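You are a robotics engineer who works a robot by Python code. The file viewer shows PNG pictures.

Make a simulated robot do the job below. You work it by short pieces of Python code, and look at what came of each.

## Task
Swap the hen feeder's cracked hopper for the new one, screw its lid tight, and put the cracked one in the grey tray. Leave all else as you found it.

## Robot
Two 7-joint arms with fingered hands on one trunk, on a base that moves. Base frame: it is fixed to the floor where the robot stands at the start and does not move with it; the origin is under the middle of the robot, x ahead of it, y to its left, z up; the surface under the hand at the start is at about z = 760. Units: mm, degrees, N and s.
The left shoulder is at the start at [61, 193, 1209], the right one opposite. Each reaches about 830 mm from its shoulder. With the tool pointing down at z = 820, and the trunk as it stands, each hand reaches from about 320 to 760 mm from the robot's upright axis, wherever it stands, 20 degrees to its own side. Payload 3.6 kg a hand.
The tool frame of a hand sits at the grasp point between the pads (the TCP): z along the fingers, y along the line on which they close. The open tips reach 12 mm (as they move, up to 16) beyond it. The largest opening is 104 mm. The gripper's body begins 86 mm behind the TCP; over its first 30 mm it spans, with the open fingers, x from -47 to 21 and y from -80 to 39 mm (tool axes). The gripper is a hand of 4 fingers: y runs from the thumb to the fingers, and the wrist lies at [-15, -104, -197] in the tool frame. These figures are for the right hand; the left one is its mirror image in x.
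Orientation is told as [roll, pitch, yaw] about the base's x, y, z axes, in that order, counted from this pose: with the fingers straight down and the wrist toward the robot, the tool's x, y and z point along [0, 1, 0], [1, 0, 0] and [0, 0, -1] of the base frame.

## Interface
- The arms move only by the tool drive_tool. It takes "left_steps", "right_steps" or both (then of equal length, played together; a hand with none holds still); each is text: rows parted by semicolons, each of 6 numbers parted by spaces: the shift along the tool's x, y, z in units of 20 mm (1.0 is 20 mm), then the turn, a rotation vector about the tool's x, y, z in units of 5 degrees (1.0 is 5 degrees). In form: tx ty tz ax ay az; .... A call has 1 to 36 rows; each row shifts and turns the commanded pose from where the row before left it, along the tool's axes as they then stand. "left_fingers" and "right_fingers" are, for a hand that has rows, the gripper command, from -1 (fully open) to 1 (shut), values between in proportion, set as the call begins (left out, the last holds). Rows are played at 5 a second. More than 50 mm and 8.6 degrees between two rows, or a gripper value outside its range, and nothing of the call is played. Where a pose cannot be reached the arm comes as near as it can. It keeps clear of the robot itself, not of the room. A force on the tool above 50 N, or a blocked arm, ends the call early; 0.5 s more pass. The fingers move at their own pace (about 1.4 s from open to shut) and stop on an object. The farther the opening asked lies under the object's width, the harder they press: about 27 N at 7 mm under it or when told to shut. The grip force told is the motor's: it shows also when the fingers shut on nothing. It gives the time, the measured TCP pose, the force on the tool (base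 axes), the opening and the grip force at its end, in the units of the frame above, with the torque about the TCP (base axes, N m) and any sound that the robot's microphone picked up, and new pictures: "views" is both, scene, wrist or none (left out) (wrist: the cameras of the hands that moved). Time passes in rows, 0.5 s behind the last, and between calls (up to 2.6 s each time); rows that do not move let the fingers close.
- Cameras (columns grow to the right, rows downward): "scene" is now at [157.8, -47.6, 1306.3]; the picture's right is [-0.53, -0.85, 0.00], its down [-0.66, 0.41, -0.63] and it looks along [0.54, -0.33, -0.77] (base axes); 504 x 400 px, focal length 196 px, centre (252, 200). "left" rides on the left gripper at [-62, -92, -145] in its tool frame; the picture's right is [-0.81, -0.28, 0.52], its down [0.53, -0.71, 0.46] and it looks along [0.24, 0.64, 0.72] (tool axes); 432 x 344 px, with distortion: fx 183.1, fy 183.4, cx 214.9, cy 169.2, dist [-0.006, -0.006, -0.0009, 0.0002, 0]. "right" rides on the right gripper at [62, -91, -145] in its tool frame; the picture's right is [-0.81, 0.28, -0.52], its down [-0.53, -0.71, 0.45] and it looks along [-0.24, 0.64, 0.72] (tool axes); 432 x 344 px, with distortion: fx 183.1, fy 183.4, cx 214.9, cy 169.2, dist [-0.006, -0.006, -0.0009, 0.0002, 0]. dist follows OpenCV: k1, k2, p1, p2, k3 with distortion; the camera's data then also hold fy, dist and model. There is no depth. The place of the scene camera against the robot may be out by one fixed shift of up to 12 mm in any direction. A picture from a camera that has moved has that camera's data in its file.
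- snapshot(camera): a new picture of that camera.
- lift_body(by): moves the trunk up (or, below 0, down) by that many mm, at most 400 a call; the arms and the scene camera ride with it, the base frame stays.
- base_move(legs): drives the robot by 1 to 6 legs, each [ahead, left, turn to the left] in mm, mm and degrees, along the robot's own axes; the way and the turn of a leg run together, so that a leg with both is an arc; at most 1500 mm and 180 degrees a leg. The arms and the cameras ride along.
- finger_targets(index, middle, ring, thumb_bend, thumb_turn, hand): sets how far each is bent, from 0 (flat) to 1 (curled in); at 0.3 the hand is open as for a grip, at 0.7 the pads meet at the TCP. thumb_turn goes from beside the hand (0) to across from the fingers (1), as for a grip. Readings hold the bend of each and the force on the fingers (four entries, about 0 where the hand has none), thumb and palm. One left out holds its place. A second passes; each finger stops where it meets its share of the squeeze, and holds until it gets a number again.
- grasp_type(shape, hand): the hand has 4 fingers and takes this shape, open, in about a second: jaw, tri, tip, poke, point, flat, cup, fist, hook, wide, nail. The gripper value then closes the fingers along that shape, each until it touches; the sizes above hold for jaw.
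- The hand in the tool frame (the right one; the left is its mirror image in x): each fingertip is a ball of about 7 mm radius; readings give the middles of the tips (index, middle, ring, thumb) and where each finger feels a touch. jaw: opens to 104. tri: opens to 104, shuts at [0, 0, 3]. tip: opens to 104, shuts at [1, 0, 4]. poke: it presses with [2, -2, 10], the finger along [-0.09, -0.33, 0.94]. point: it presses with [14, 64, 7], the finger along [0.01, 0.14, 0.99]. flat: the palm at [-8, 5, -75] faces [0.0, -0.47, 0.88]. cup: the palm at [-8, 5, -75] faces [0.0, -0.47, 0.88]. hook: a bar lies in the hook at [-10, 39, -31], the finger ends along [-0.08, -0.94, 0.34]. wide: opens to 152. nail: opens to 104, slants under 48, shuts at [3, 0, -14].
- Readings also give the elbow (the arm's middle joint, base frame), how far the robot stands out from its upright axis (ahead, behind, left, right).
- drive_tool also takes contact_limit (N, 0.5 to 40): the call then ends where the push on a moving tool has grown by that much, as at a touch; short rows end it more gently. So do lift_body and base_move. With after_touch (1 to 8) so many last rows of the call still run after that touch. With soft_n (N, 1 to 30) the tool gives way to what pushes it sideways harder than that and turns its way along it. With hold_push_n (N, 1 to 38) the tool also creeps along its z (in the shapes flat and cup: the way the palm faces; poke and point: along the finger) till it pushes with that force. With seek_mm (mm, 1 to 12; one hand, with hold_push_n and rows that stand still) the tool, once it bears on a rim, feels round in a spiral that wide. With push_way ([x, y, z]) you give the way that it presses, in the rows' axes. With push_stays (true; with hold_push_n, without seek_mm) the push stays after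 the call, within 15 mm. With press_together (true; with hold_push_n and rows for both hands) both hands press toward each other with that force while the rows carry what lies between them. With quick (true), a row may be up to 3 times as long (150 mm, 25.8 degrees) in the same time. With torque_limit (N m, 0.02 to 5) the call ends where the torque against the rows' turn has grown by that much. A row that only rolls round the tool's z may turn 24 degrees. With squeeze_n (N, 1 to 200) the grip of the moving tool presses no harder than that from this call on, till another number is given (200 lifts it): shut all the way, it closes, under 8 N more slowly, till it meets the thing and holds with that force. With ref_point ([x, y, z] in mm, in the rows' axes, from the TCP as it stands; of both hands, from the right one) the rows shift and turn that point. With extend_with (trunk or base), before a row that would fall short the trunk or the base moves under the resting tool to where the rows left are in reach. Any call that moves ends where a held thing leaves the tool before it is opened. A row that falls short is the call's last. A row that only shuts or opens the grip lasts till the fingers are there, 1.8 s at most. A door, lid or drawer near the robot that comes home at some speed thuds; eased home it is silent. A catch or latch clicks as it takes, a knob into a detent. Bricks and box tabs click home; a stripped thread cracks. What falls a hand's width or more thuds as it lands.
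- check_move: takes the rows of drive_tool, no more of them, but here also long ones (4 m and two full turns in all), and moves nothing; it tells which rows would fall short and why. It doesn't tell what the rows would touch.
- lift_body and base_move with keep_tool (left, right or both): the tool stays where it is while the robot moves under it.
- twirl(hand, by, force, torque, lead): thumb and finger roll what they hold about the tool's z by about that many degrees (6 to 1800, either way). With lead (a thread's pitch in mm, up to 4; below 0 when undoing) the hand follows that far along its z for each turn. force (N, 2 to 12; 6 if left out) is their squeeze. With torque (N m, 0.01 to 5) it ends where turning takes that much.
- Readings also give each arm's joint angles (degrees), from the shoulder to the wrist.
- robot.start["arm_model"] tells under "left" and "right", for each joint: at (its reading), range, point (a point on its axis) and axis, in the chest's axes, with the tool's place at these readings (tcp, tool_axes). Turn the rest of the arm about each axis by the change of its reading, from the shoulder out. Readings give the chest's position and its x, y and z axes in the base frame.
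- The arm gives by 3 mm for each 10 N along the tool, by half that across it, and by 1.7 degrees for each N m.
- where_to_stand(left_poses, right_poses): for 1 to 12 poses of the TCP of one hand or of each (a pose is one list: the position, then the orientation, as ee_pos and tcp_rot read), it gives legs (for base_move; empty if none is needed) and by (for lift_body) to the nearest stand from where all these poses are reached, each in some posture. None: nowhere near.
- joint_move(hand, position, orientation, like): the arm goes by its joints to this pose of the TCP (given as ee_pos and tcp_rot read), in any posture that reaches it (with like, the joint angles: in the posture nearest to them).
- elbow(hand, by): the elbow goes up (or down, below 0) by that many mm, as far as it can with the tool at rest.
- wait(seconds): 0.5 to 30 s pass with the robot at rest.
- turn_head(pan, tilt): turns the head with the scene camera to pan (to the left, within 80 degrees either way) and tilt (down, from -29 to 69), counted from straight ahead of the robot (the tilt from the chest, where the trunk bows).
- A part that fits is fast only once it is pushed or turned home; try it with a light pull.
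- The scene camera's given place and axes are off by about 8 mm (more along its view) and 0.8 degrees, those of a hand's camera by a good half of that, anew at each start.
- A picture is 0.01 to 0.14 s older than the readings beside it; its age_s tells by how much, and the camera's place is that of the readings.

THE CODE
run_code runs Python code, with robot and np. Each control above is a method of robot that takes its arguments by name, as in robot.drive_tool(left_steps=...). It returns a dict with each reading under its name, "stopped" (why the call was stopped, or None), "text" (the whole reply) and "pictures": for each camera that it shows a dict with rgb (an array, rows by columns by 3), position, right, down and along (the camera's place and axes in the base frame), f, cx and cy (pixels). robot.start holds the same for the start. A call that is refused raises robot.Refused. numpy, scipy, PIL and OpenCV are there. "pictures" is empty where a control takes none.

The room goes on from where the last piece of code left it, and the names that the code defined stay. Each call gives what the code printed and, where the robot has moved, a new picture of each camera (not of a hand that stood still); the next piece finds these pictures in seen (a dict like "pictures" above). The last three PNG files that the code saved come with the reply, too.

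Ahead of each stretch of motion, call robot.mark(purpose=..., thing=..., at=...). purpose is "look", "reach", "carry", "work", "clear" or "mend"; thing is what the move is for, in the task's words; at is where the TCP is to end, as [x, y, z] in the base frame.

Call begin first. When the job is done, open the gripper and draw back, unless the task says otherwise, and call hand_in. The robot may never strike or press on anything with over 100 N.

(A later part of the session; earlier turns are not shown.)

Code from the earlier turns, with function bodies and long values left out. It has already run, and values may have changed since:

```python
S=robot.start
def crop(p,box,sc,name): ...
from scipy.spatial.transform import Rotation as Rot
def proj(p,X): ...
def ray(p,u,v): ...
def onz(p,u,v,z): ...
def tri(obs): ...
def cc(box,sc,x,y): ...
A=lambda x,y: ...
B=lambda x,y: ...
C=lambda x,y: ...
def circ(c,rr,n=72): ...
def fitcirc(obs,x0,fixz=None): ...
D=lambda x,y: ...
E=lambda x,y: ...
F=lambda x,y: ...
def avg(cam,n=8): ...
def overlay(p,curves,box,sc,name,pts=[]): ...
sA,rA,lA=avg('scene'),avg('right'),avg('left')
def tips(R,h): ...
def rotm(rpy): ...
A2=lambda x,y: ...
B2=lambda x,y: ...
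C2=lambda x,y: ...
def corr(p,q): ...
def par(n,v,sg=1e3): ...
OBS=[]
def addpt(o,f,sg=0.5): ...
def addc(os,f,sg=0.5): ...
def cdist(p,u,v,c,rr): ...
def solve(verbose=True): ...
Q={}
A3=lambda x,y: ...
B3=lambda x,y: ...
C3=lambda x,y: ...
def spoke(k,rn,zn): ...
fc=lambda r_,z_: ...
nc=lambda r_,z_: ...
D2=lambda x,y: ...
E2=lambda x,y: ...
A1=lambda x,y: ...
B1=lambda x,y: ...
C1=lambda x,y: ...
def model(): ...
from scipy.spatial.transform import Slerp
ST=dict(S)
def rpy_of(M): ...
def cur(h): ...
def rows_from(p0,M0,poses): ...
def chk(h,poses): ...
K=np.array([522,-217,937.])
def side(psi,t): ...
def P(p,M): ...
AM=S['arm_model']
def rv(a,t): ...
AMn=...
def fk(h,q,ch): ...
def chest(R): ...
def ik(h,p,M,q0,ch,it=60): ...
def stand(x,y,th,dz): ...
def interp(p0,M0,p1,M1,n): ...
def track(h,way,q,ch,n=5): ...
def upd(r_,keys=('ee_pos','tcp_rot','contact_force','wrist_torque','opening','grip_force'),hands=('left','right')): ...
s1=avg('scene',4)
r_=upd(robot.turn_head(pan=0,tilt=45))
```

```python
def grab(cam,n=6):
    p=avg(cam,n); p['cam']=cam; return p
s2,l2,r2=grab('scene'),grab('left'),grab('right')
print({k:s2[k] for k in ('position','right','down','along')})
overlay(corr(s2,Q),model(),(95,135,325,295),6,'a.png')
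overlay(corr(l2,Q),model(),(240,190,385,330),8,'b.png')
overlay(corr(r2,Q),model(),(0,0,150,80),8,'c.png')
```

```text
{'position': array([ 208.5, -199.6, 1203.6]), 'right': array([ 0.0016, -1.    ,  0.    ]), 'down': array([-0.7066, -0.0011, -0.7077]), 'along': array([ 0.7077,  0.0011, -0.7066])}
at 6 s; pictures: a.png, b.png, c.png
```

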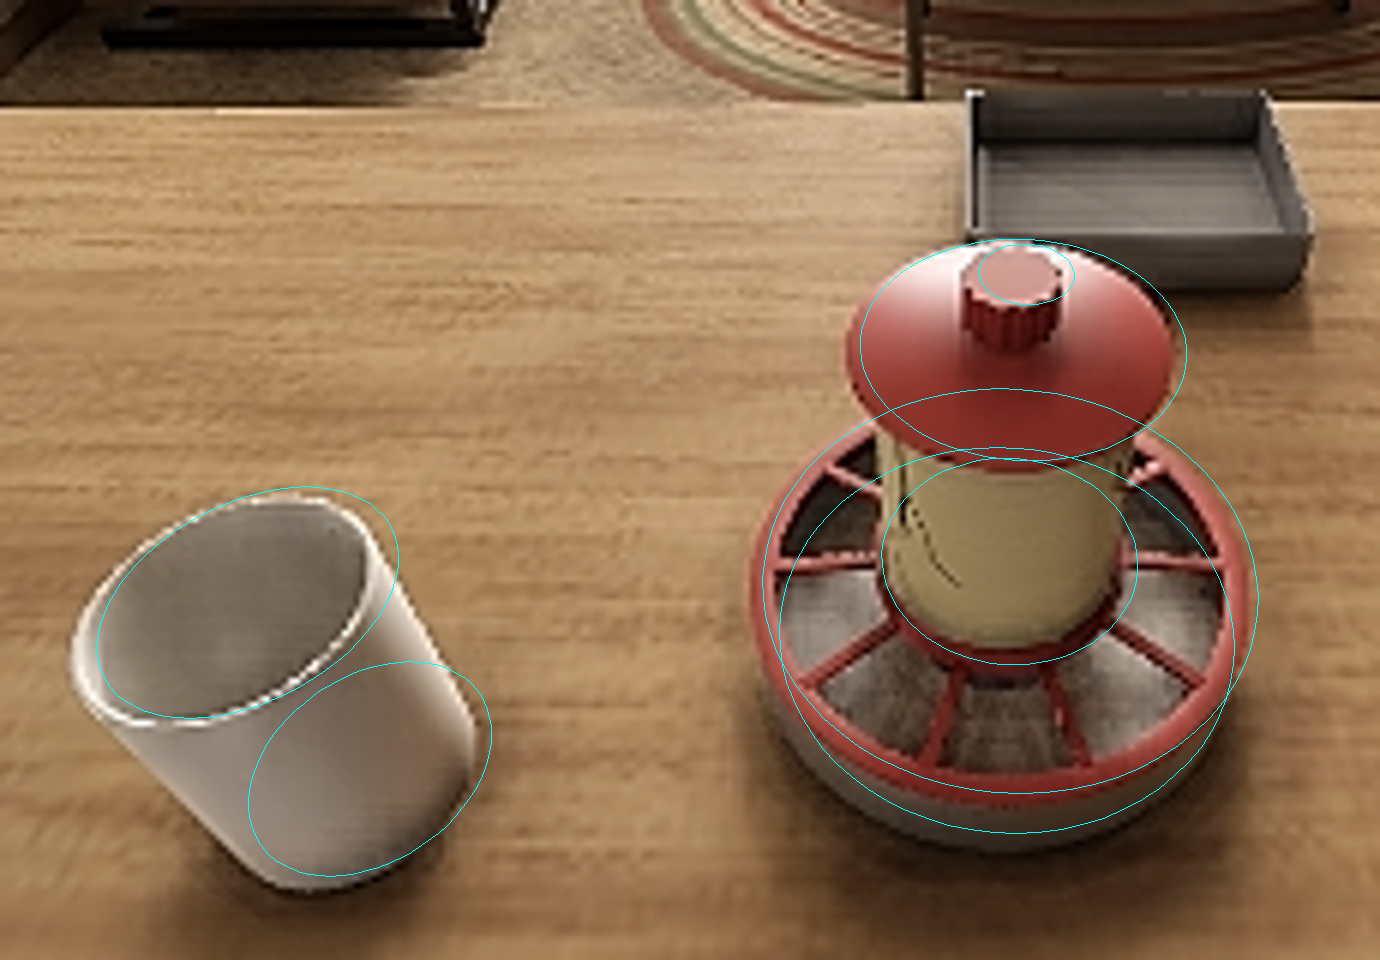

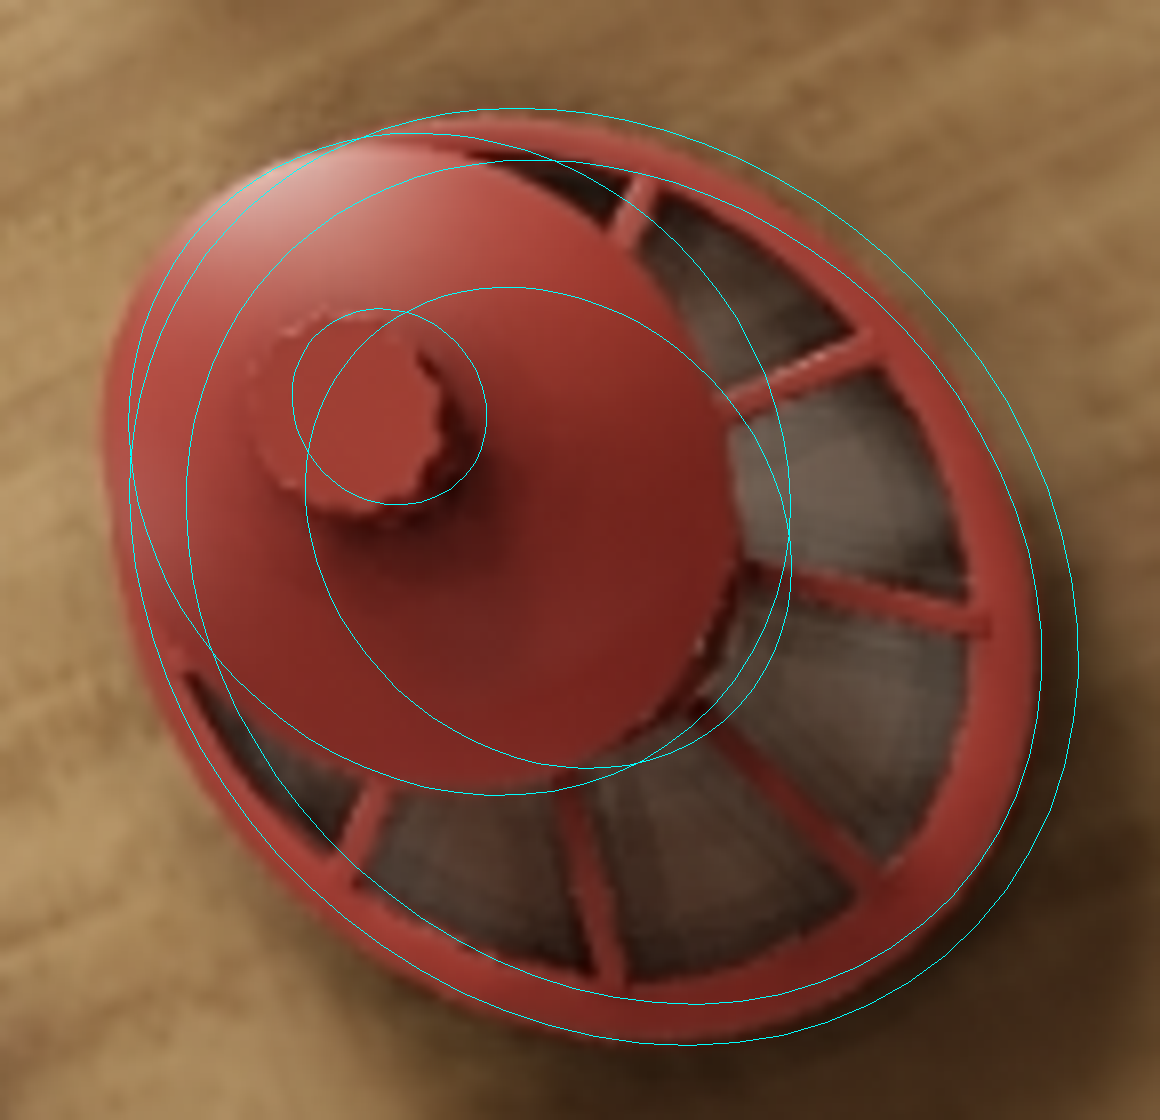

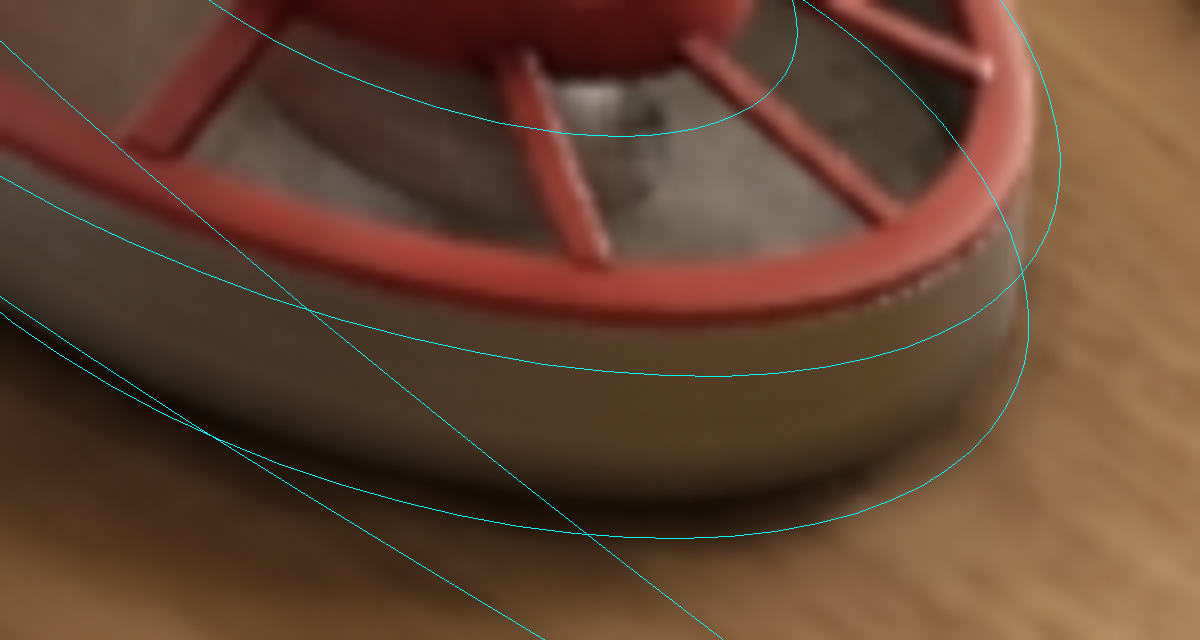

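```python
corr0=corr
def corr(p,q):
    o=corr0(p,q)
    if p['cam']=='scene': o['position']=o['position']+[q.get('sx',0),q.get('sy',0),q.get('sz',0)]
    if p.get('old'):
        Rz=rv([0,0,1],np.radians(q.get('oth',0))); o['position']=Rz@o['position']+[q.get('ox',0),q.get('oy',0),0]
        for k in ('right','down','along'): o[k]=Rz@o[k]
    return o
for p in (sA,rA,lA): p['old']=True
par('sx',0,6);par('sy',0,6);par('sz',0,6);par('ox',0,4);par('oy',0,4);par('oth',0,0.3)
for i,sg in enumerate((5,5,9)): par('scene_t%d'%i,0,sg)
for k in ('left','right'):
    for i,sg in enumerate((3,3,5)): par(k+'_t%d'%i,0,sg)
G=lambda x,y:(s2,95+x/6,135+y/6)
H=lambda x,y:(l2,240+x/8,190+y/8)
I=lambda x,y:(r2,x/8,y/8)
for k,xy in zip([1,2,3,4,5,6,7,8],[(830,468),(777,566),(806,686),(930,765),(1082,765),(1200,684),(1222,564),(1162,465)]): addpt(G(*xy),spoke(k,'rs','zs'))
for k,xy in zip([8,7,6,5,4,3],[(648,185),(868,346),(980,622),(875,885),(612,978),(340,868)]): addpt(H(*xy),spoke(k,'rs','zs'))
for k,xy in zip([5,6,7,8],[(148,148),(595,262),(895,220),(982,70)]): addpt(I(*xy),spoke(k,'rs','zs'),0.7)
for k,xy in zip([2,3,4,5,6,7],[(878,556),(895,625),(955,668),(1050,668),(1110,622),(1124,556)]): addpt(G(*xy),spoke(k,'ri','zi'),0.8)
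for k,xy in zip([6,7],[(512,58),(690,42)]): addpt(I(*xy),spoke(k,'ri','zi'),1.0)
addc([G(*a) for a in [(845,355),(1174,352),(1010,473),(900,440),(1120,440),(900,272),(1120,272)]]+[H(*a) for a in [(102,430),(150,265),(250,175),(480,165),(620,240),(725,420),(738,570),(660,718),(480,785),(290,742),(190,660)]],fc('rlid','zlid'),0.6)
addpt(G(1011,276),lambda q:[q['fx'],q['fy'],q['zk']]); addpt(H(345,414),lambda q:[q['fx'],q['fy'],q['zk']])
addc([G(961,276),G(1061,276),G(1011,306),H(248,400),H(442,425),H(335,310),H(355,516),H(285,485),H(412,345)],fc('rk','zk'))
addc([G(1011,352),G(975,338),G(1048,338)],fc('rkb','zkb'),0.7); par('rkb',16,1)
addc([G(*a) for a in [(748,590),(1250,595),(1005,808),(830,742),(1180,742),(800,475),(1195,470)]]+[H(*a) for a in [(520,114),(750,190),(950,395),(1036,660),(950,910),(660,1036),(330,925),(150,690)]]+[I(*a) for a in [(1035,110),(950,262),(700,326),(300,258),(0,135)]],fc('rrim','zrim'),0.8)
addc([G(1000,852),G(850,808),G(1150,808),I(630,500),I(300,440),I(880,462)],fc('rpan','zt'),0.8)
addc([G(*a) for a in [(72,660),(100,590),(200,515),(290,493),(378,560),(320,672),(180,727),(100,712)]],nc('rn','zn'))
addc([G(315,892),G(420,852),G(474,750)],nc('rn','zt'),0.7)
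for o in [G(877,440),G(883,540),G(1133,450),G(1123,545)]: OBS.append((*o,'cyl',fc('rn','zt'),0.6))
for o in [G(150,765),G(240,860),G(400,600),G(460,705)]: OBS.append((*o,'cyl',nc('rn','zt'),0.6))
for n,os in [('t1',[G(968,92)]),('t2',[G(1266,92)]),('t3',[G(1312,236)]),('t4',[G(968,234)])]:
    for o in os: addpt(o,(lambda n:lambda q:[q[n+'x'],q[n+'y'],q['ztr']])(n),0.9)
o=solve()
overlay(corr(s2,Q),model(),(95,135,325,295),6,'a.png')
overlay(corr(l2,Q),model(),(150,90,385,344),5,'b.png')
```

```text
rms 0.76 max 3.1
scene_t0 2.3±2.0; scene_w0 0.0±0.2; scene_t1 -2.3±3.4; scene_w1 -0.2±0.2; scene_t2 22.6±3.9; scene_w2 0.3±0.2; left_t0 7.2±3.4; left_w0 -0.1±0.2; left_t1 0.1±2.3; left_w1 -0.3±0.2; left_t2 -1.7±3.2; left_w2 0.2±0.2; right_t0 0.3±2.2; right_w0 -0.3±0.2; right_t1 -5.8±3.2; right_w1 -0.2±0.2; right_t2 -6.9±3.2; right_w2 -0.1±0.2; fx 517.3±3.3; fy -216.8±3.1; a0 17.9±0.3; rs 90.0±0.5; zs 804.3±3.5; ri 51.3±0.5; zi 808.8±3.6; rrim 99.9±0.6; zrim 802.4±3.6; rlid 54.1±0.3; zlid 925.5±3.3; rk 15.4±0.2; zk 954.5±3.2; zkb 937.9±3.3; rpan 97.9±1.0; nx 450.5±3.3; ny 33.8±3.7; rn 45.0±0.3; zn 876.7±3.4; rni 41.5±0.7; zhb 800.0±1000.0; zt 763.2±3.8; ztr 801.3±4.5; t1x 880.3±6.4; t1y -211.3±4.2; t2x 879.0±6.5; t2y -394.3±4.4; t3x 736.6±5.3; t3y -392.0±4.1; t4x 740.5±5.2; t4y -210.0±3.8; sx 6.8±2.9; sy 5.8±3.4; sz -0.7±4.8; ox 2.5±1.0; oy 0.3±1.6; oth -0.0±0.1; rkb 15.8±0.8
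at 6 s; pictures: a.png, b.png
```

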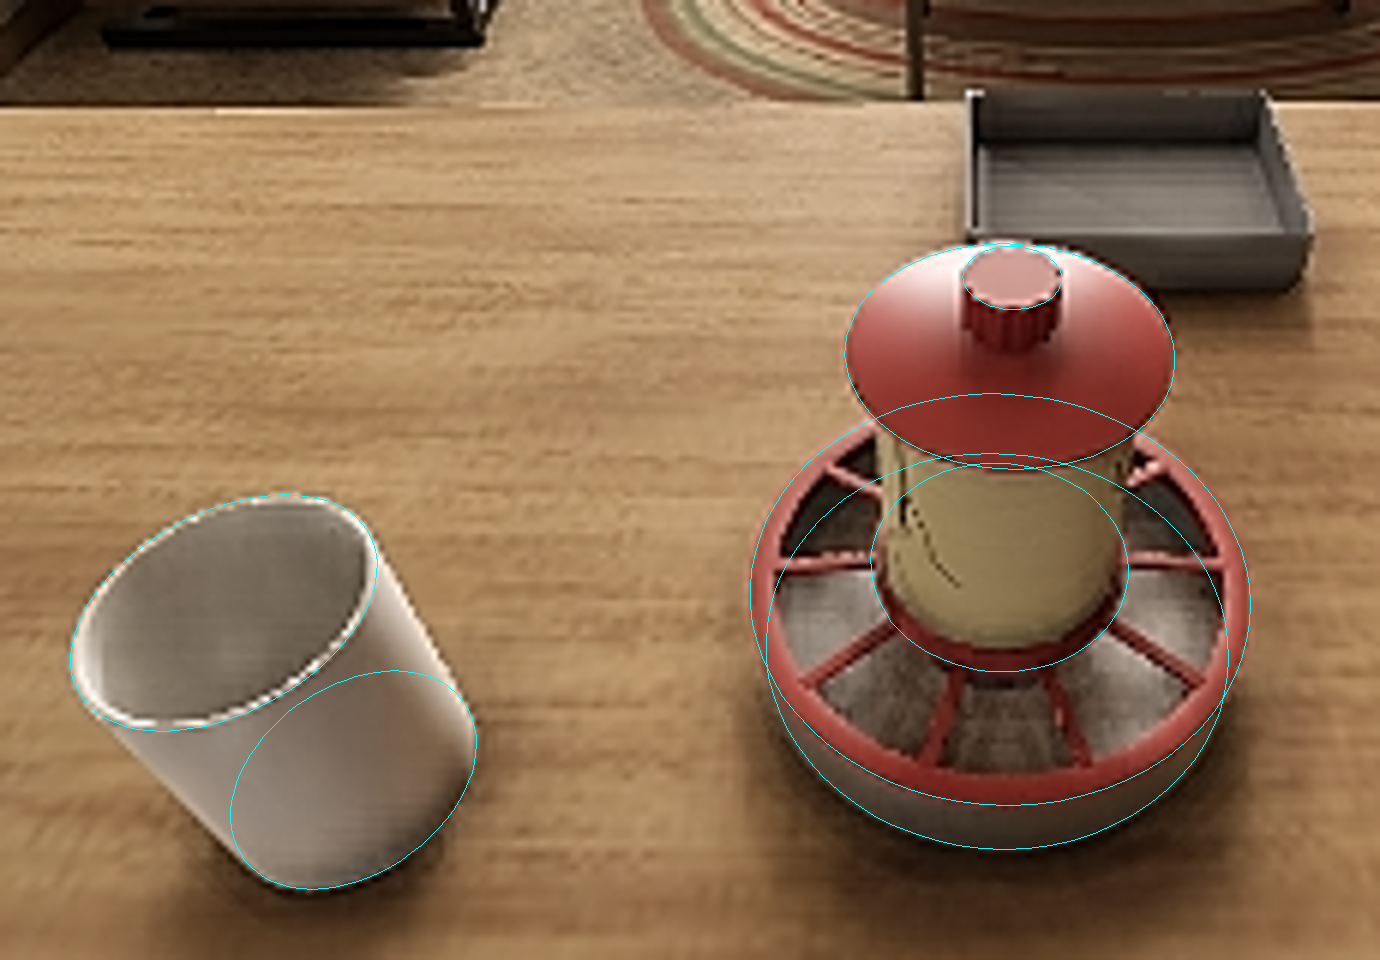

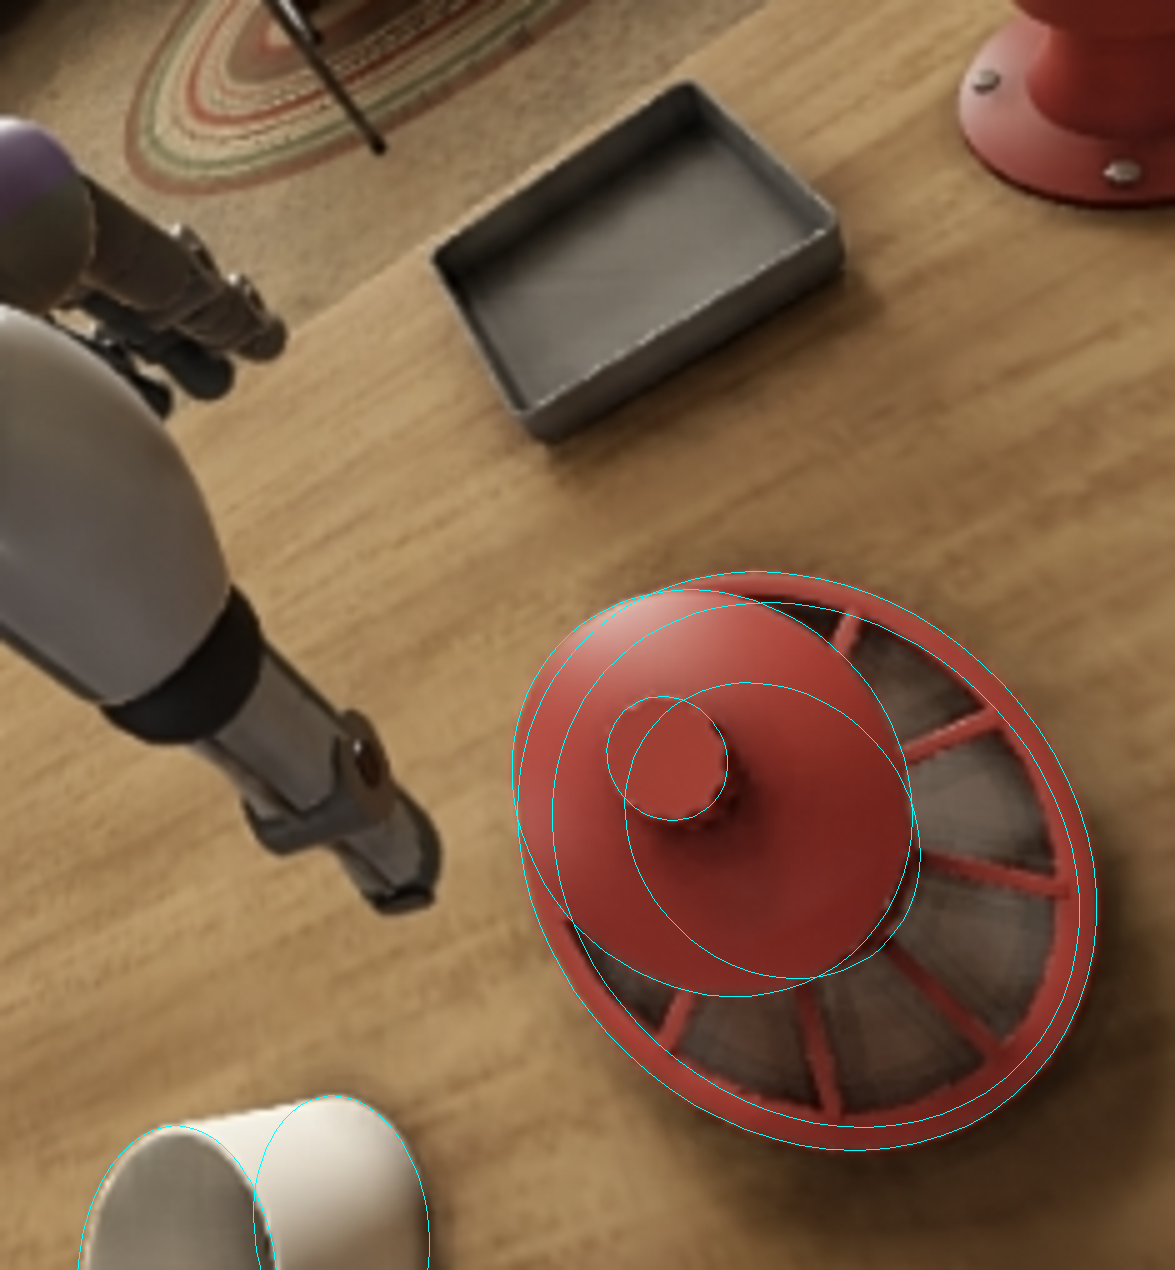

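```python
Fx=np.array([517.3,-216.8]); K=np.array([*Fx,955.])
print(chk('left',[(K+[0,0,55],rotm([0,0,-60]))]+[(K+[0,0,30],rotm([0,0,y])) for y in range(-75,-226,-15)]),'\n')
print(chk('left',[(K+[0,0,55],rotm([0,0,-60])),(K,rotm([0,0,-120]))]+[(K,rotm([0,0,y])) for y in range(-105,181,15)]),'\n')
for ps in (45,60,75):
    M=side(ps,20); g=np.array([*Fx,876.])
    print(ps,chk('right',[(g-M[:,2]*110,M),(g,M),(g+[0,0,150],M),([700,-300,1000],side(35,20)),([805,-285,900],side(28,20)),([805,-285,830],side(28,20)),([650,-360,930],side(35,20)),([400,-250,1000],side(70,20)),([440,-50,870],side(80,20)),([450,34,826],side(80,20)),([450,34,1030],side(80,20)),(g+[0,0,150],M),(g,M)]),'\n')
ch=chest(ST)
for a in track('left',[(K+[0,0,55],rotm([0,0,-60]))]+[(K,rotm([0,0,y])) for y in range(-150,151,30)],ST['left_joint angles'],ch):
    print('  ',a[0].round(),round(a[1],1),round(a[2],1),a[3][3].round(),a[3][5].round())
```

```text
left hand would fall short: row 10, 11, 12 (row 10: joint 5, 6 at its end (1 is at the shoulder); short by 2.0 mm and 12.0 degrees; another posture of the arm reaches the last pose; with extend_with the robot looks for a place from which the rows are in reach)
left fingertips at the last pose, as now bent (base frame): [[480.0, -170.0, 982.0], [468.0, -181.0, 981.0], [455.0, -193.0, 985.0], [559.0, -257.0, 983.0]] 

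left hand would fall short: row 20, 21, 22 (row 20: joint 3, 7 at its end (1 is at the shoulder); short by 2.0 mm and 16.0 degrees; another posture of the arm reaches the last pose; with extend_with the robot looks for a place from which the rows are in reach)
left fingertips at the last pose, as now bent (base frame): [[459.0, -209.0, 952.0], [458.0, -226.0, 951.0], [457.0, -243.0, 955.0], [576.0, -215.0, 953.0]] 

45 right hand would fall short: row 1, 2, 3, 4, 8, 9 (row 1: joint 4 at its end (1 is at the shoulder); short by 278.0 mm and 82.0 degrees; another posture of the arm reaches the last pose; with extend_with the robot looks for a place from which the rows are in reach)
right fingertips at the last pose, as now bent (base frame): [[562.0, -254.0, 881.0], [560.0, -258.0, 865.0], [553.0, -265.0, 850.0], [477.0, -174.0, 876.0]] 

60 right hand would fall short: row 1, 2, 8, 9 (row 1: joint 4 at its end (1 is at the shoulder); short by 216.0 mm and 59.0 degrees; another posture of the arm reaches the last pose; with extend_with the robot looks for a place from which the rows are in reach)
right fingertips at the last pose, as now bent (base frame): [[571.0, -241.0, 881.0], [569.0, -246.0, 865.0], [564.0, -254.0, 850.0], [468.0, -186.0, 876.0]] 

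75 right hand would fall short: row 8, 9 (row 8: joint 4 at its end (1 is at the shoulder); short by 121.0 mm and 15.0 degrees; another posture of the arm reaches the last pose; with extend_with the robot looks for a place from which the rows are in reach)
right fingertips at the last pose, as now bent (base frame): [[575.0, -227.0, 881.0], [575.0, -232.0, 865.0], [572.0, -241.0, 850.0], [461.0, -200.0, 876.0]] 

   [121.  31. -69. 102.  86. -74.  11.] 0.0 0.0 [ 365.  128. 1105.] [ 478. -119. 1207.]
   [ 124.    8.  -81.   54.  123. -105.  -96.] 0.0 0.0 [ 396.    7. 1113.] [ 615. -177. 1152.]
   [120.  20. -76.  73. 118. -87. -65.] 0.0 0.0 [ 386.   71. 1097.] [ 582. -134. 1152.]
   [117.  29. -73.  90. 103. -72. -30.] 0.0 0.0 [ 370.  117. 1082.] [ 532. -112. 1152.]
   [118.  33. -75. 105.  82. -67.  12.] 0.0 0.0 [ 360.  137. 1086.] [ 478. -119. 1152.]
   [121.  30. -79. 112.  64. -77.  53.] 0.0 0.0 [ 366.  125. 1100.] [ 434. -152. 1152.]
   [131.  23. -90. 112.  62. -90.  89.] 0.0 0.0 [ 378.   85. 1147.] [ 413. -202. 1152.]
   [ 142.   11. -102.  103.   75.  -96.  119.] 0.0 0.0 [ 378.   26. 1201.] [ 419. -256. 1152.]
   [ 148.    1. -111.   88.   93. -101.  140.] 0.0 0.0 [ 370.  -32. 1225.] [ 452. -300. 1152.]
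   [ 149.   -8. -119.   70.  112. -106.  155.] 0.0 0.0 [ 363.  -78. 1223.] [ 502. -321. 1152.]
   [ 146.  -14. -126.   51.  129. -113.  171.] 0.0 0.0 [ 363. -105. 1202.] [ 557. -315. 1152.]
   [ 139.  -22. -146.   27.  151. -114.  171.] 35.5 13.8 [ 361. -140. 1159.] [ 605. -295. 1143.]
at 6 s; pictures: scene
```

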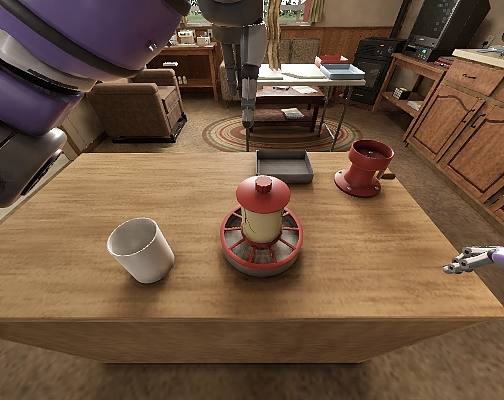

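```python
from scipy.interpolate import CubicSpline, PchipInterpolator
WR={'right':np.array([-15,-104,-197.]),'left':np.array([15,-104,-197.])}
def dense(way,n=300,smooth=True):
    # way: list of (p,M); returns dense poses along a rounded path
    ps=np.array([w[0] for w in way],float); Rs=Rot.from_matrix([w[1] for w in way])
    seg=[max(np.linalg.norm(ps[i+1]-ps[i])/45,np.degrees((Rs[i].inv()*Rs[i+1]).magnitude())/8.3,1e-3) for i in range(len(way)-1)]
    u=np.r_[0,np.cumsum(seg)]; uu=np.linspace(0,u[-1],n)
    pp=PchipInterpolator(u,ps)(uu) if smooth and len(way)>2 else np.stack([np.interp(uu,u,ps[:,i]) for i in range(3)],1)
    return pp,Slerp(u,Rs)(uu)
def costs(d,mm,deg):
    pp,RR=d; c_=np.maximum(np.linalg.norm(np.diff(pp,axis=0),axis=1)/mm,np.degrees((RR[:-1].inv()*RR[1:]).magnitude())/deg); return np.r_[0,np.cumsum(c_+1e-9)]
def profile(n):
    w=np.ones(n)
    if n>=5: w[0]=w[-1]=0.45; w[1]=w[-2]=0.85
    return np.cumsum(w)/w.sum(), w.sum()
def nrows(d,mm,deg):
    L=costs(d,mm,deg)[-1]; n=1
    while profile(n)[1]<L: n+=1
    return n
def sample(d,n,mm,deg):
    c_=costs(d,mm,deg); pp,RR=d; f=np.interp(profile(n)[0]*c_[-1],c_,np.arange(len(c_))); f=np.clip(f,0,len(c_)-1)
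    sl=Slerp(np.arange(len(c_)),RR)
    return [(np.array([np.interp(a,np.arange(len(c_)),pp[:,i]) for i in range(3)]),sl(a).as_matrix()) for a in f]
def plan(left=None,right=None,mm=40,deg=8.2,n=None,smooth=True):
    ds={h:dense([cur(h)]+[(np.array(p,float),M) for p,M in w],smooth=smooth) for h,w in (('left',left),('right',right)) if w}
    n=max([nrows(d,mm,deg) for d in ds.values()]+[n or 1])
    poses={h:sample(d,n,mm,deg) for h,d in ds.items()}
    return {h+'_steps':rows_from(*cur(h),poses[h]) for h in poses},poses
def fromwrist(h,w,M): return (np.array(w,float)-M@WR[h],M)
def slerpM(M0,M1,f): return M0@Rot.from_rotvec(Rot.from_matrix(M0.T@M1).as_rotvec()*f).as_matrix()
def sim(h,poses,every=1):
    q=np.array(ST[h+'_joint angles']); ch=chest(ST)
    for i,(p,M) in enumerate(poses):
        q,e1,e2,pts=ik(h,p,M,q,ch,20)
        if i%every==0 or i==len(poses)-1: print(i+1,p.round(),q.round(),round(e1,1),round(e2,1),'elb',pts[3].round(),'wr',pts[5].round())
Mg=side(60,20); g=np.array([*Fx,876.]); pre=g-Mg[:,2]*105
p0,M0=cur('right'); w0=p0+M0@WR['right']; w1=pre+Mg@WR['right']; print(w0,w1)
wayR=[fromwrist('right',w0+(w1-w0)*f+np.array([38,-15,-5])*np.sin(np.pi*f),slerpM(M0,Mg,f)) for f in (0.2,0.4,0.6,0.8,1)]
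wayL=[([535,-203,1040],rotm([0,0,-70])),([*Fx,1000],rotm([0,0,-160]))]
st,ps=plan(wayL,wayR)
print(len(ps['left'])); sim('right',ps['right'],2); sim('left',ps['left'],3)
print(robot.check_move(**st)['text'])
```

```text
[ 252.61841962 -562.32072745 1069.03867969] [ 282.77462119 -415.00987176  965.19469397]
21
1 [ 335. -540.  858.] [ -8.  59.  46. 143.  64. -82.  29.] 2.7 0.4 elb [   5. -671.  979.] wr [ 259. -563. 1067.]
3 [ 358. -513.  854.] [ -7.  62.  40. 143.  62. -75.  38.] 0.0 0.0 elb [  18. -678.  987.] wr [ 269. -551. 1056.]
5 [ 382. -484.  852.] [ -3.  66.  32. 141.  60. -68.  48.] 0.0 0.0 elb [  36. -684.  993.] wr [ 282. -540. 1044.]
7 [ 406. -456.  853.] [  3.  69.  23. 140.  56. -61.  58.] 0.0 0.0 elb [  55. -688.  998.] wr [ 294. -528. 1033.]
9 [ 425. -429.  855.] [ 11.  69.  12. 140.  51. -55.  68.] 0.0 0.0 elb [  70. -687.  993.] wr [ 301. -515. 1021.]
11 [ 442. -402.  862.] [ 19.  65.   3. 139.  46. -54.  75.] 0.0 0.0 elb [  80. -676.  967.] wr [ 306. -500. 1010.]
13 [ 454. -378.  870.] [ 23.  58.  -1. 140.  40. -54.  79.] 0.0 0.0 elb [  84. -657.  932.] wr [ 306. -484. 1000.]
15 [ 462. -354.  880.] [ 25.  50.  -4. 141.  34. -54.  83.] 0.0 0.0 elb [  84. -632.  898.] wr [ 303. -466.  990.]
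17 [ 466. -333.  891.] [ 24.  42.  -5. 142.  28. -54.  87.] 0.0 0.0 elb [  79. -601.  867.] wr [ 296. -448.  980.]
19 [ 468. -314.  903.] [ 23.  34.  -6. 143.  22. -52.  89.] 1.3 0.1 elb [  70. -565.  839.] wr [ 289. -429.  970.]
21 [ 468. -302.  912.] [ 22.  28.  -7. 143.  19. -50.  89.] 3.7 0.3 elb [  62. -536.  823.] wr [ 286. -416.  962.]
1 [ 548. -189. 1075.] [ 127.   21.  -63.  100.   62. -105.   65.] 0.0 0.0 elb [ 381.   80. 1137.] wr [ 444. -168. 1272.]
4 [ 543. -194. 1062.] [130.  29. -71. 101.  75. -85.  45.] 0.0 0.0 elb [ 365.  118. 1150.] wr [ 457. -134. 1259.]
7 [ 539. -200. 1049.] [127.  31. -68.  98.  86. -77.  17.] 0.0 0.0 elb [ 364.  128. 1131.] wr [ 485. -109. 1246.]
10 [ 534. -204. 1037.] [123.  28. -66.  89.  99. -79. -14.] 0.0 0.0 elb [ 370.  116. 1115.] wr [ 523.  -99. 1234.]
13 [ 529. -208. 1026.] [122.  23. -65.  77. 110. -87. -42.] 0.0 0.0 elb [ 381.   87. 1110.] wr [ 563. -108. 1223.]
16 [ 524. -212. 1015.] [124.  15. -70.  64. 119. -98. -69.] 0.0 0.0 elb [ 391.   47. 1121.] wr [ 596. -135. 1212.]
19 [ 519. -215. 1004.] [ 129.    7.  -81.   50.  126. -109.  -95.] 0.0 0.0 elb [ 3.930e+02 -1.000e+00  1.142e+03] wr [ 617. -175. 1201.]
21 [ 517. -217. 1000.] [ 132.    2.  -88.   44.  130. -113. -107.] 0.0 0.0 elb [ 391.  -24. 1153.] wr [ 621. -195. 1197.]
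every row is in reach
left fingertips at the last pose, as now bent (base frame): [[461.0, -229.0, 997.0], [466.0, -246.0, 996.0], [471.0, -262.0, 1000.0], [573.0, -195.0, 998.0]]
right fingertips at the last pose, as now bent (base frame): [[521.0, -327.0, 917.0], [520.0, -332.0, 901.0], [515.0, -340.0, 886.0], [418.0, -271.0, 912.0]]
at 6 s; pictures: scene
```

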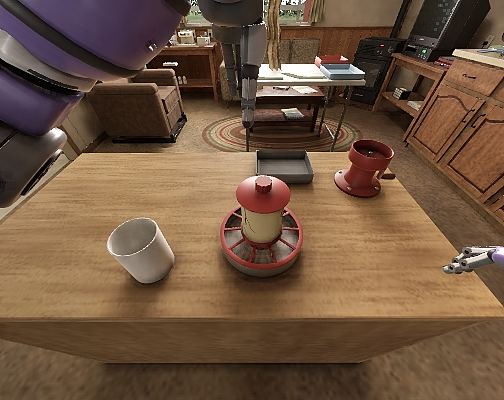

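```python
robot.mark(purpose='reach',thing="the lid's knob and the cracked hopper",at=[*Fx,1000])
r_=upd(robot.grasp_type(shape='tri',hand='left'),keys=('ee_pos','opening','fingertips'),hands=('left',))
pre=g-Mg[:,2]*95
p0,M0=cur('right'); w0=p0+M0@WR['right']; w1=pre+Mg@WR['right']
wayR=[fromwrist('right',w0+(w1-w0)*f+np.array([38,-15,-5])*np.sin(np.pi*f),slerpM(M0,Mg,f)) for f in (0.2,0.4,0.6,0.8,1)]
st,ps=plan(wayL,wayR)
r_=upd(robot.drive_tool(**st,left_fingers=-0.15),keys=('ee_pos','tcp_rot','contact_force','opening','fingertips','joint angles','elbow'))
s3,l3,r3=grab('scene'),grab('left'),grab('right'); ST3=dict(ST)
tp=tips(ST,'left')+tips(ST,'right')
overlay(corr(s3,Q),model(),(190,110,400,300),6,'a.png',tp)
overlay(corr(l3,Q),model(),(100,50,432,344),4,'b.png',tp)
overlay(corr(r3,Q),model(),(60,30,360,330),4,'c.png',tp)
```

```text
t 7.0 stopped: None
  left {'ee_pos': [548.3, -188.4, 1076.8], 'opening': 102.0, 'fingertips': [[-8.4, 58.2, 2.9], [9.5, 59.3, 4.0], [24.8, -6.9, -52.7], [0.1, -58.5, 2.6]]}
t 11.7 stopped: None
  left {'ee_pos': [516.4, -214.6, 1001.2], 'tcp_rot': [0.0, 0.2, -159.8], 'contact_force': [-0.5, 0.3, -0.1], 'opening': 58.6, 'fingertips': [[-8.7, 37.6, 4.6], [8.7, 36.5, 4.2], [24.8, -6.9, -54.8], [0.1, -37.9, 3.5]], 'joint angles': [130.2, 2.2, -82.1, 44.2, 125.5, -115.1, -105.7], 'elbow': [392.9, -23.7, 1145.8]}
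  right {'ee_pos': [474.4, -293.5, 909.2], 'tcp_rot': [69.8, 0.1, -30.0], 'contact_force': [0.0, -0.2, -0.1], 'opening': 103.7, 'fingertips': [[6.2, 58.1, 3.1], [-10.4, 59.1, 4.2], [-27.6, 59.0, 0.1], [0.1, -58.5, 1.6]], 'joint angles': [23.7, 21.5, -5.9, 143.0, 19.7, -54.3, 82.6], 'elbow': [62.9, -506.3, 805.0]}
  | left joints allow a turn about the tool's z of: [0.0, -290.0]
  | right joints allow a turn about the tool's z of: [0.0, -310.0]
at 12 s; pictures: scene, right, left, a.png, b.png, c.png
```

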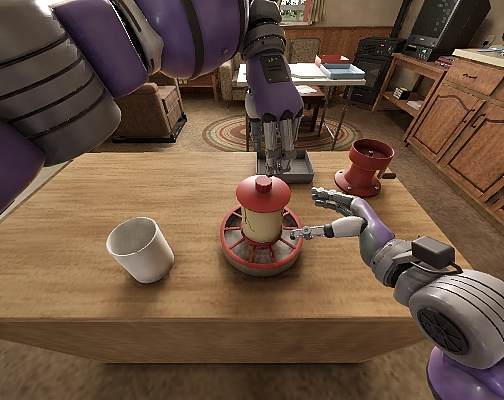

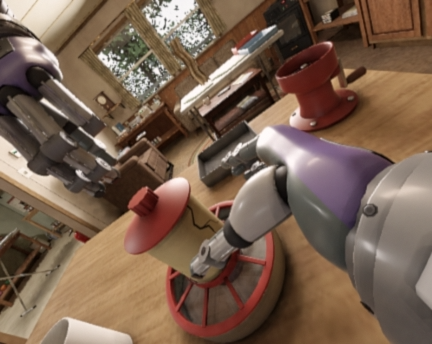

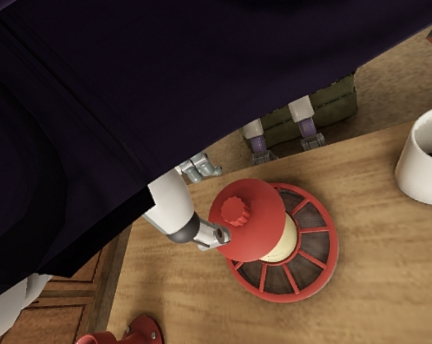

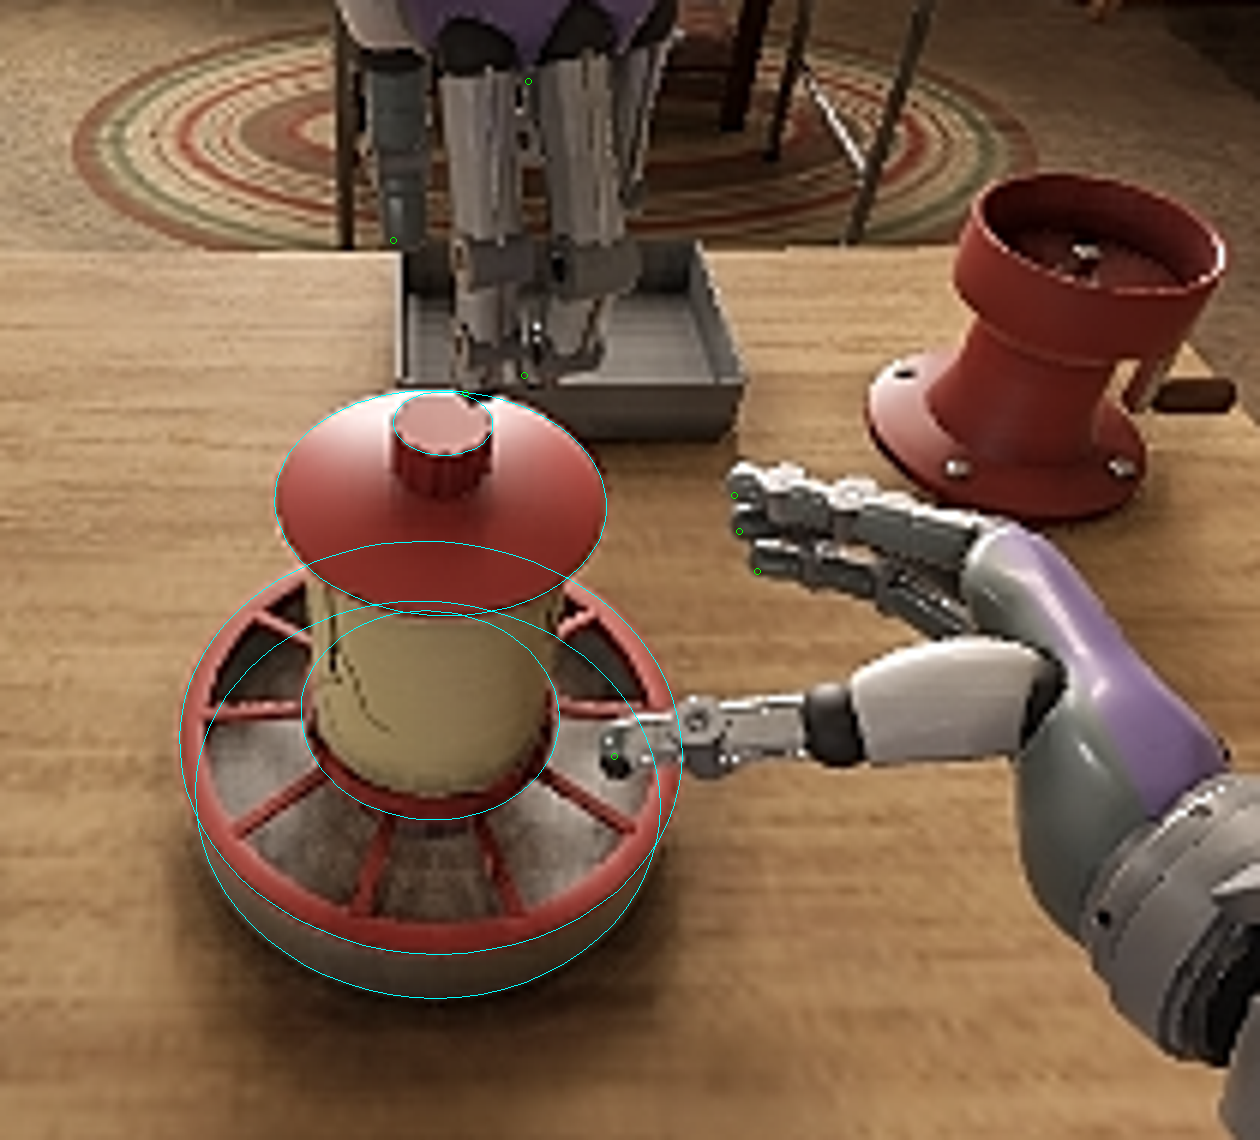

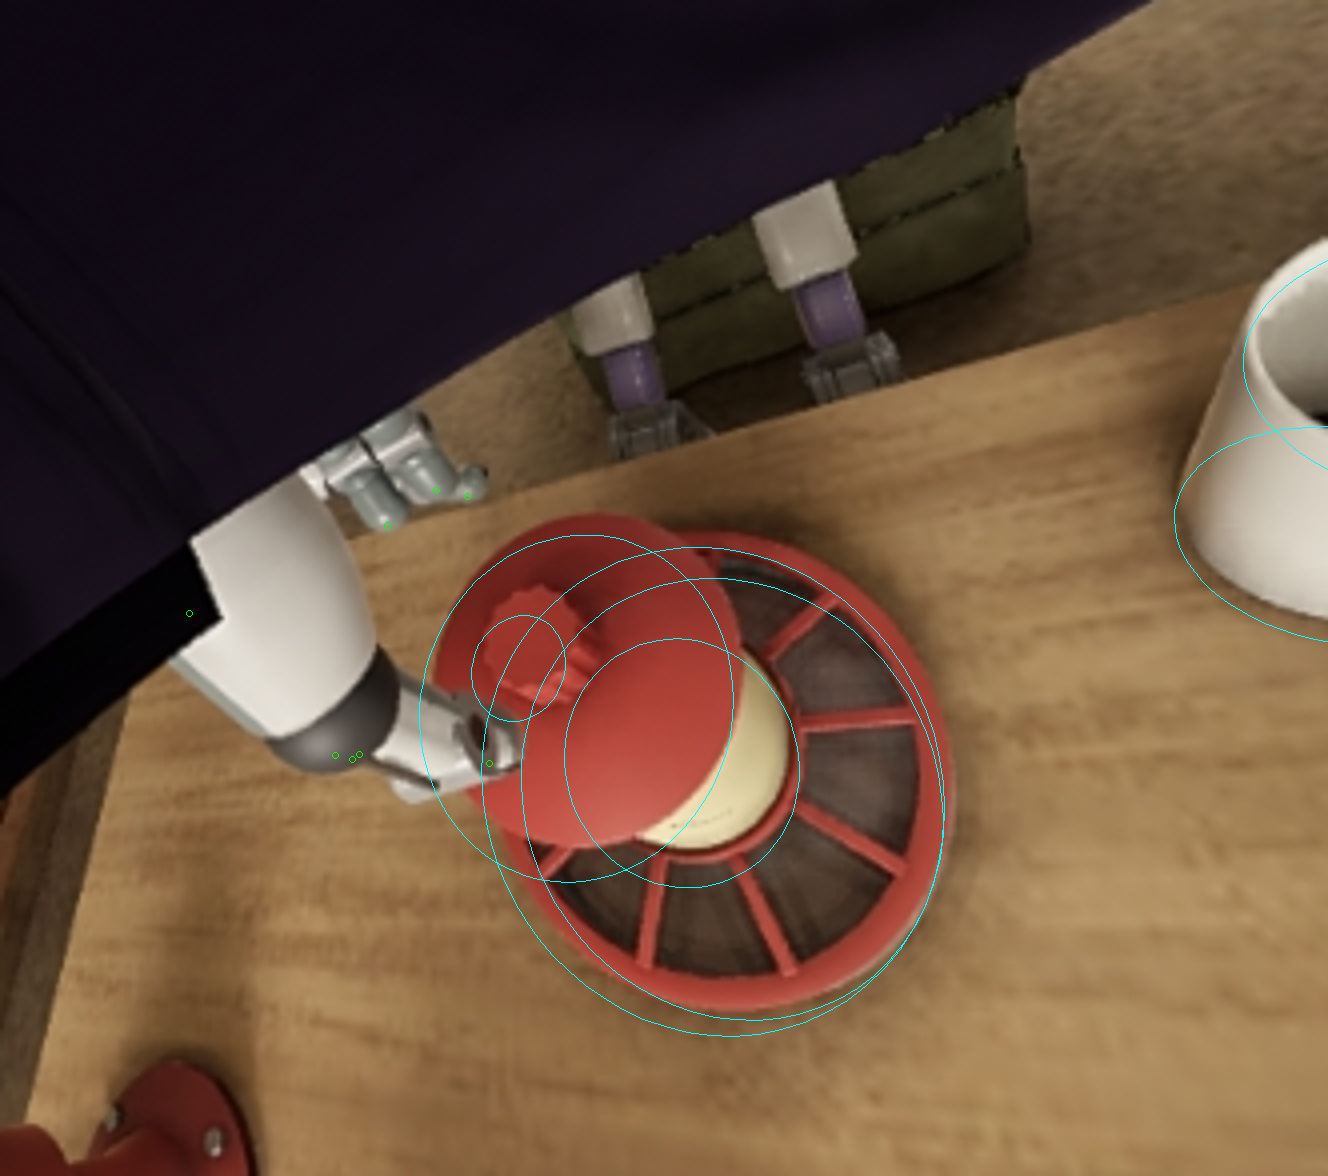

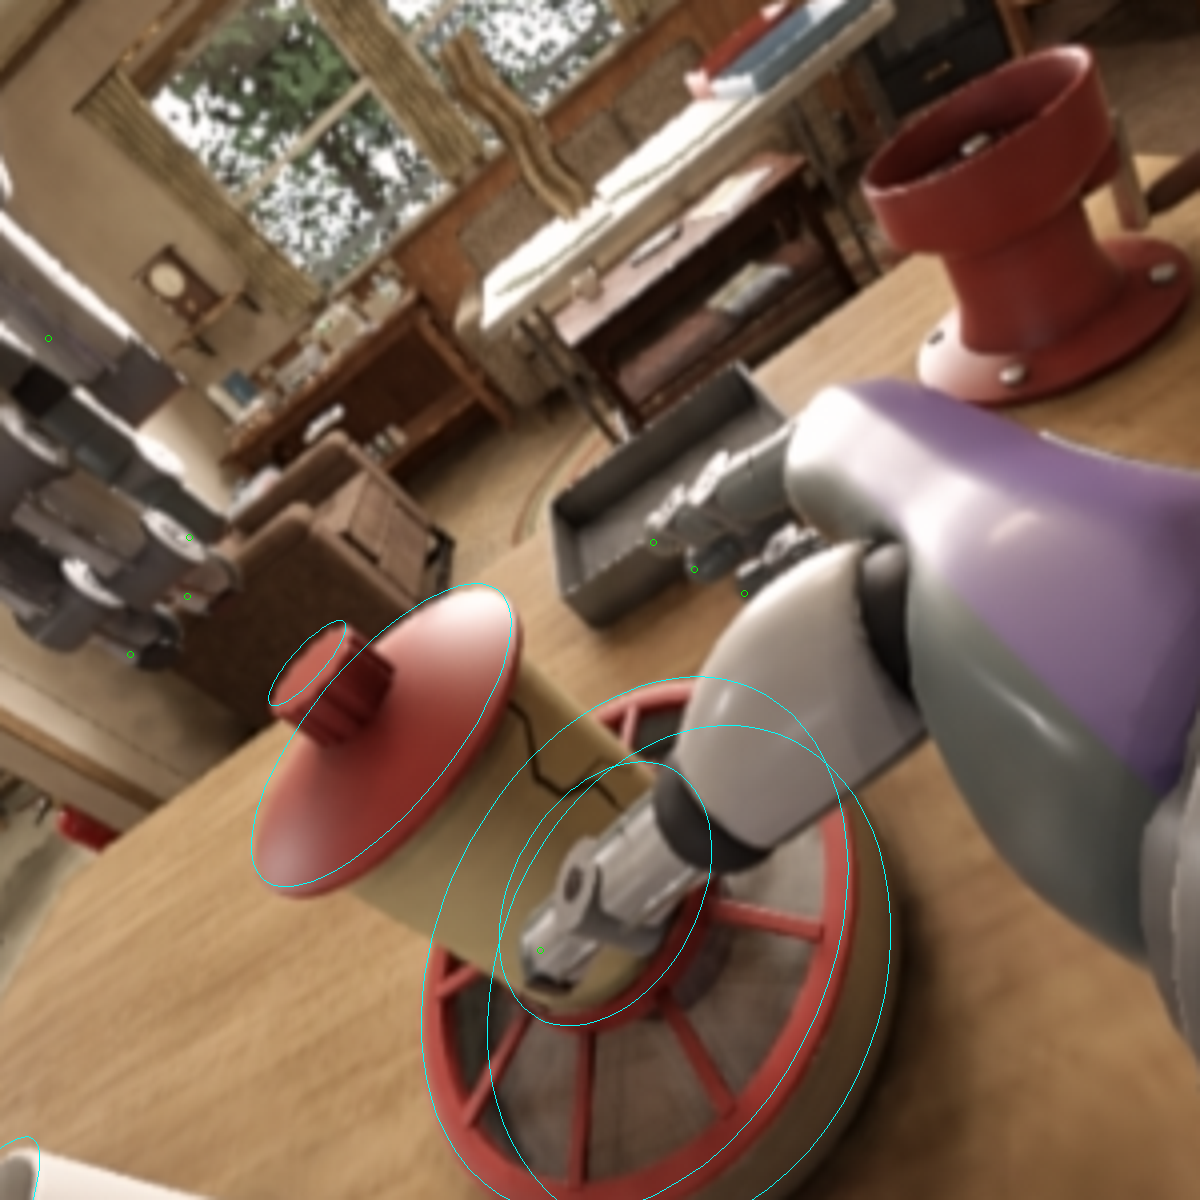

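```python
crop(l3,(200,170,345,310),8,'a.png')
crop(r3,(115,165,295,344),7,'b.png')
crop(l3,(380,95,432,215),8,'c.png')
```

```text
at 12 s; pictures: a.png, b.png, c.png
```

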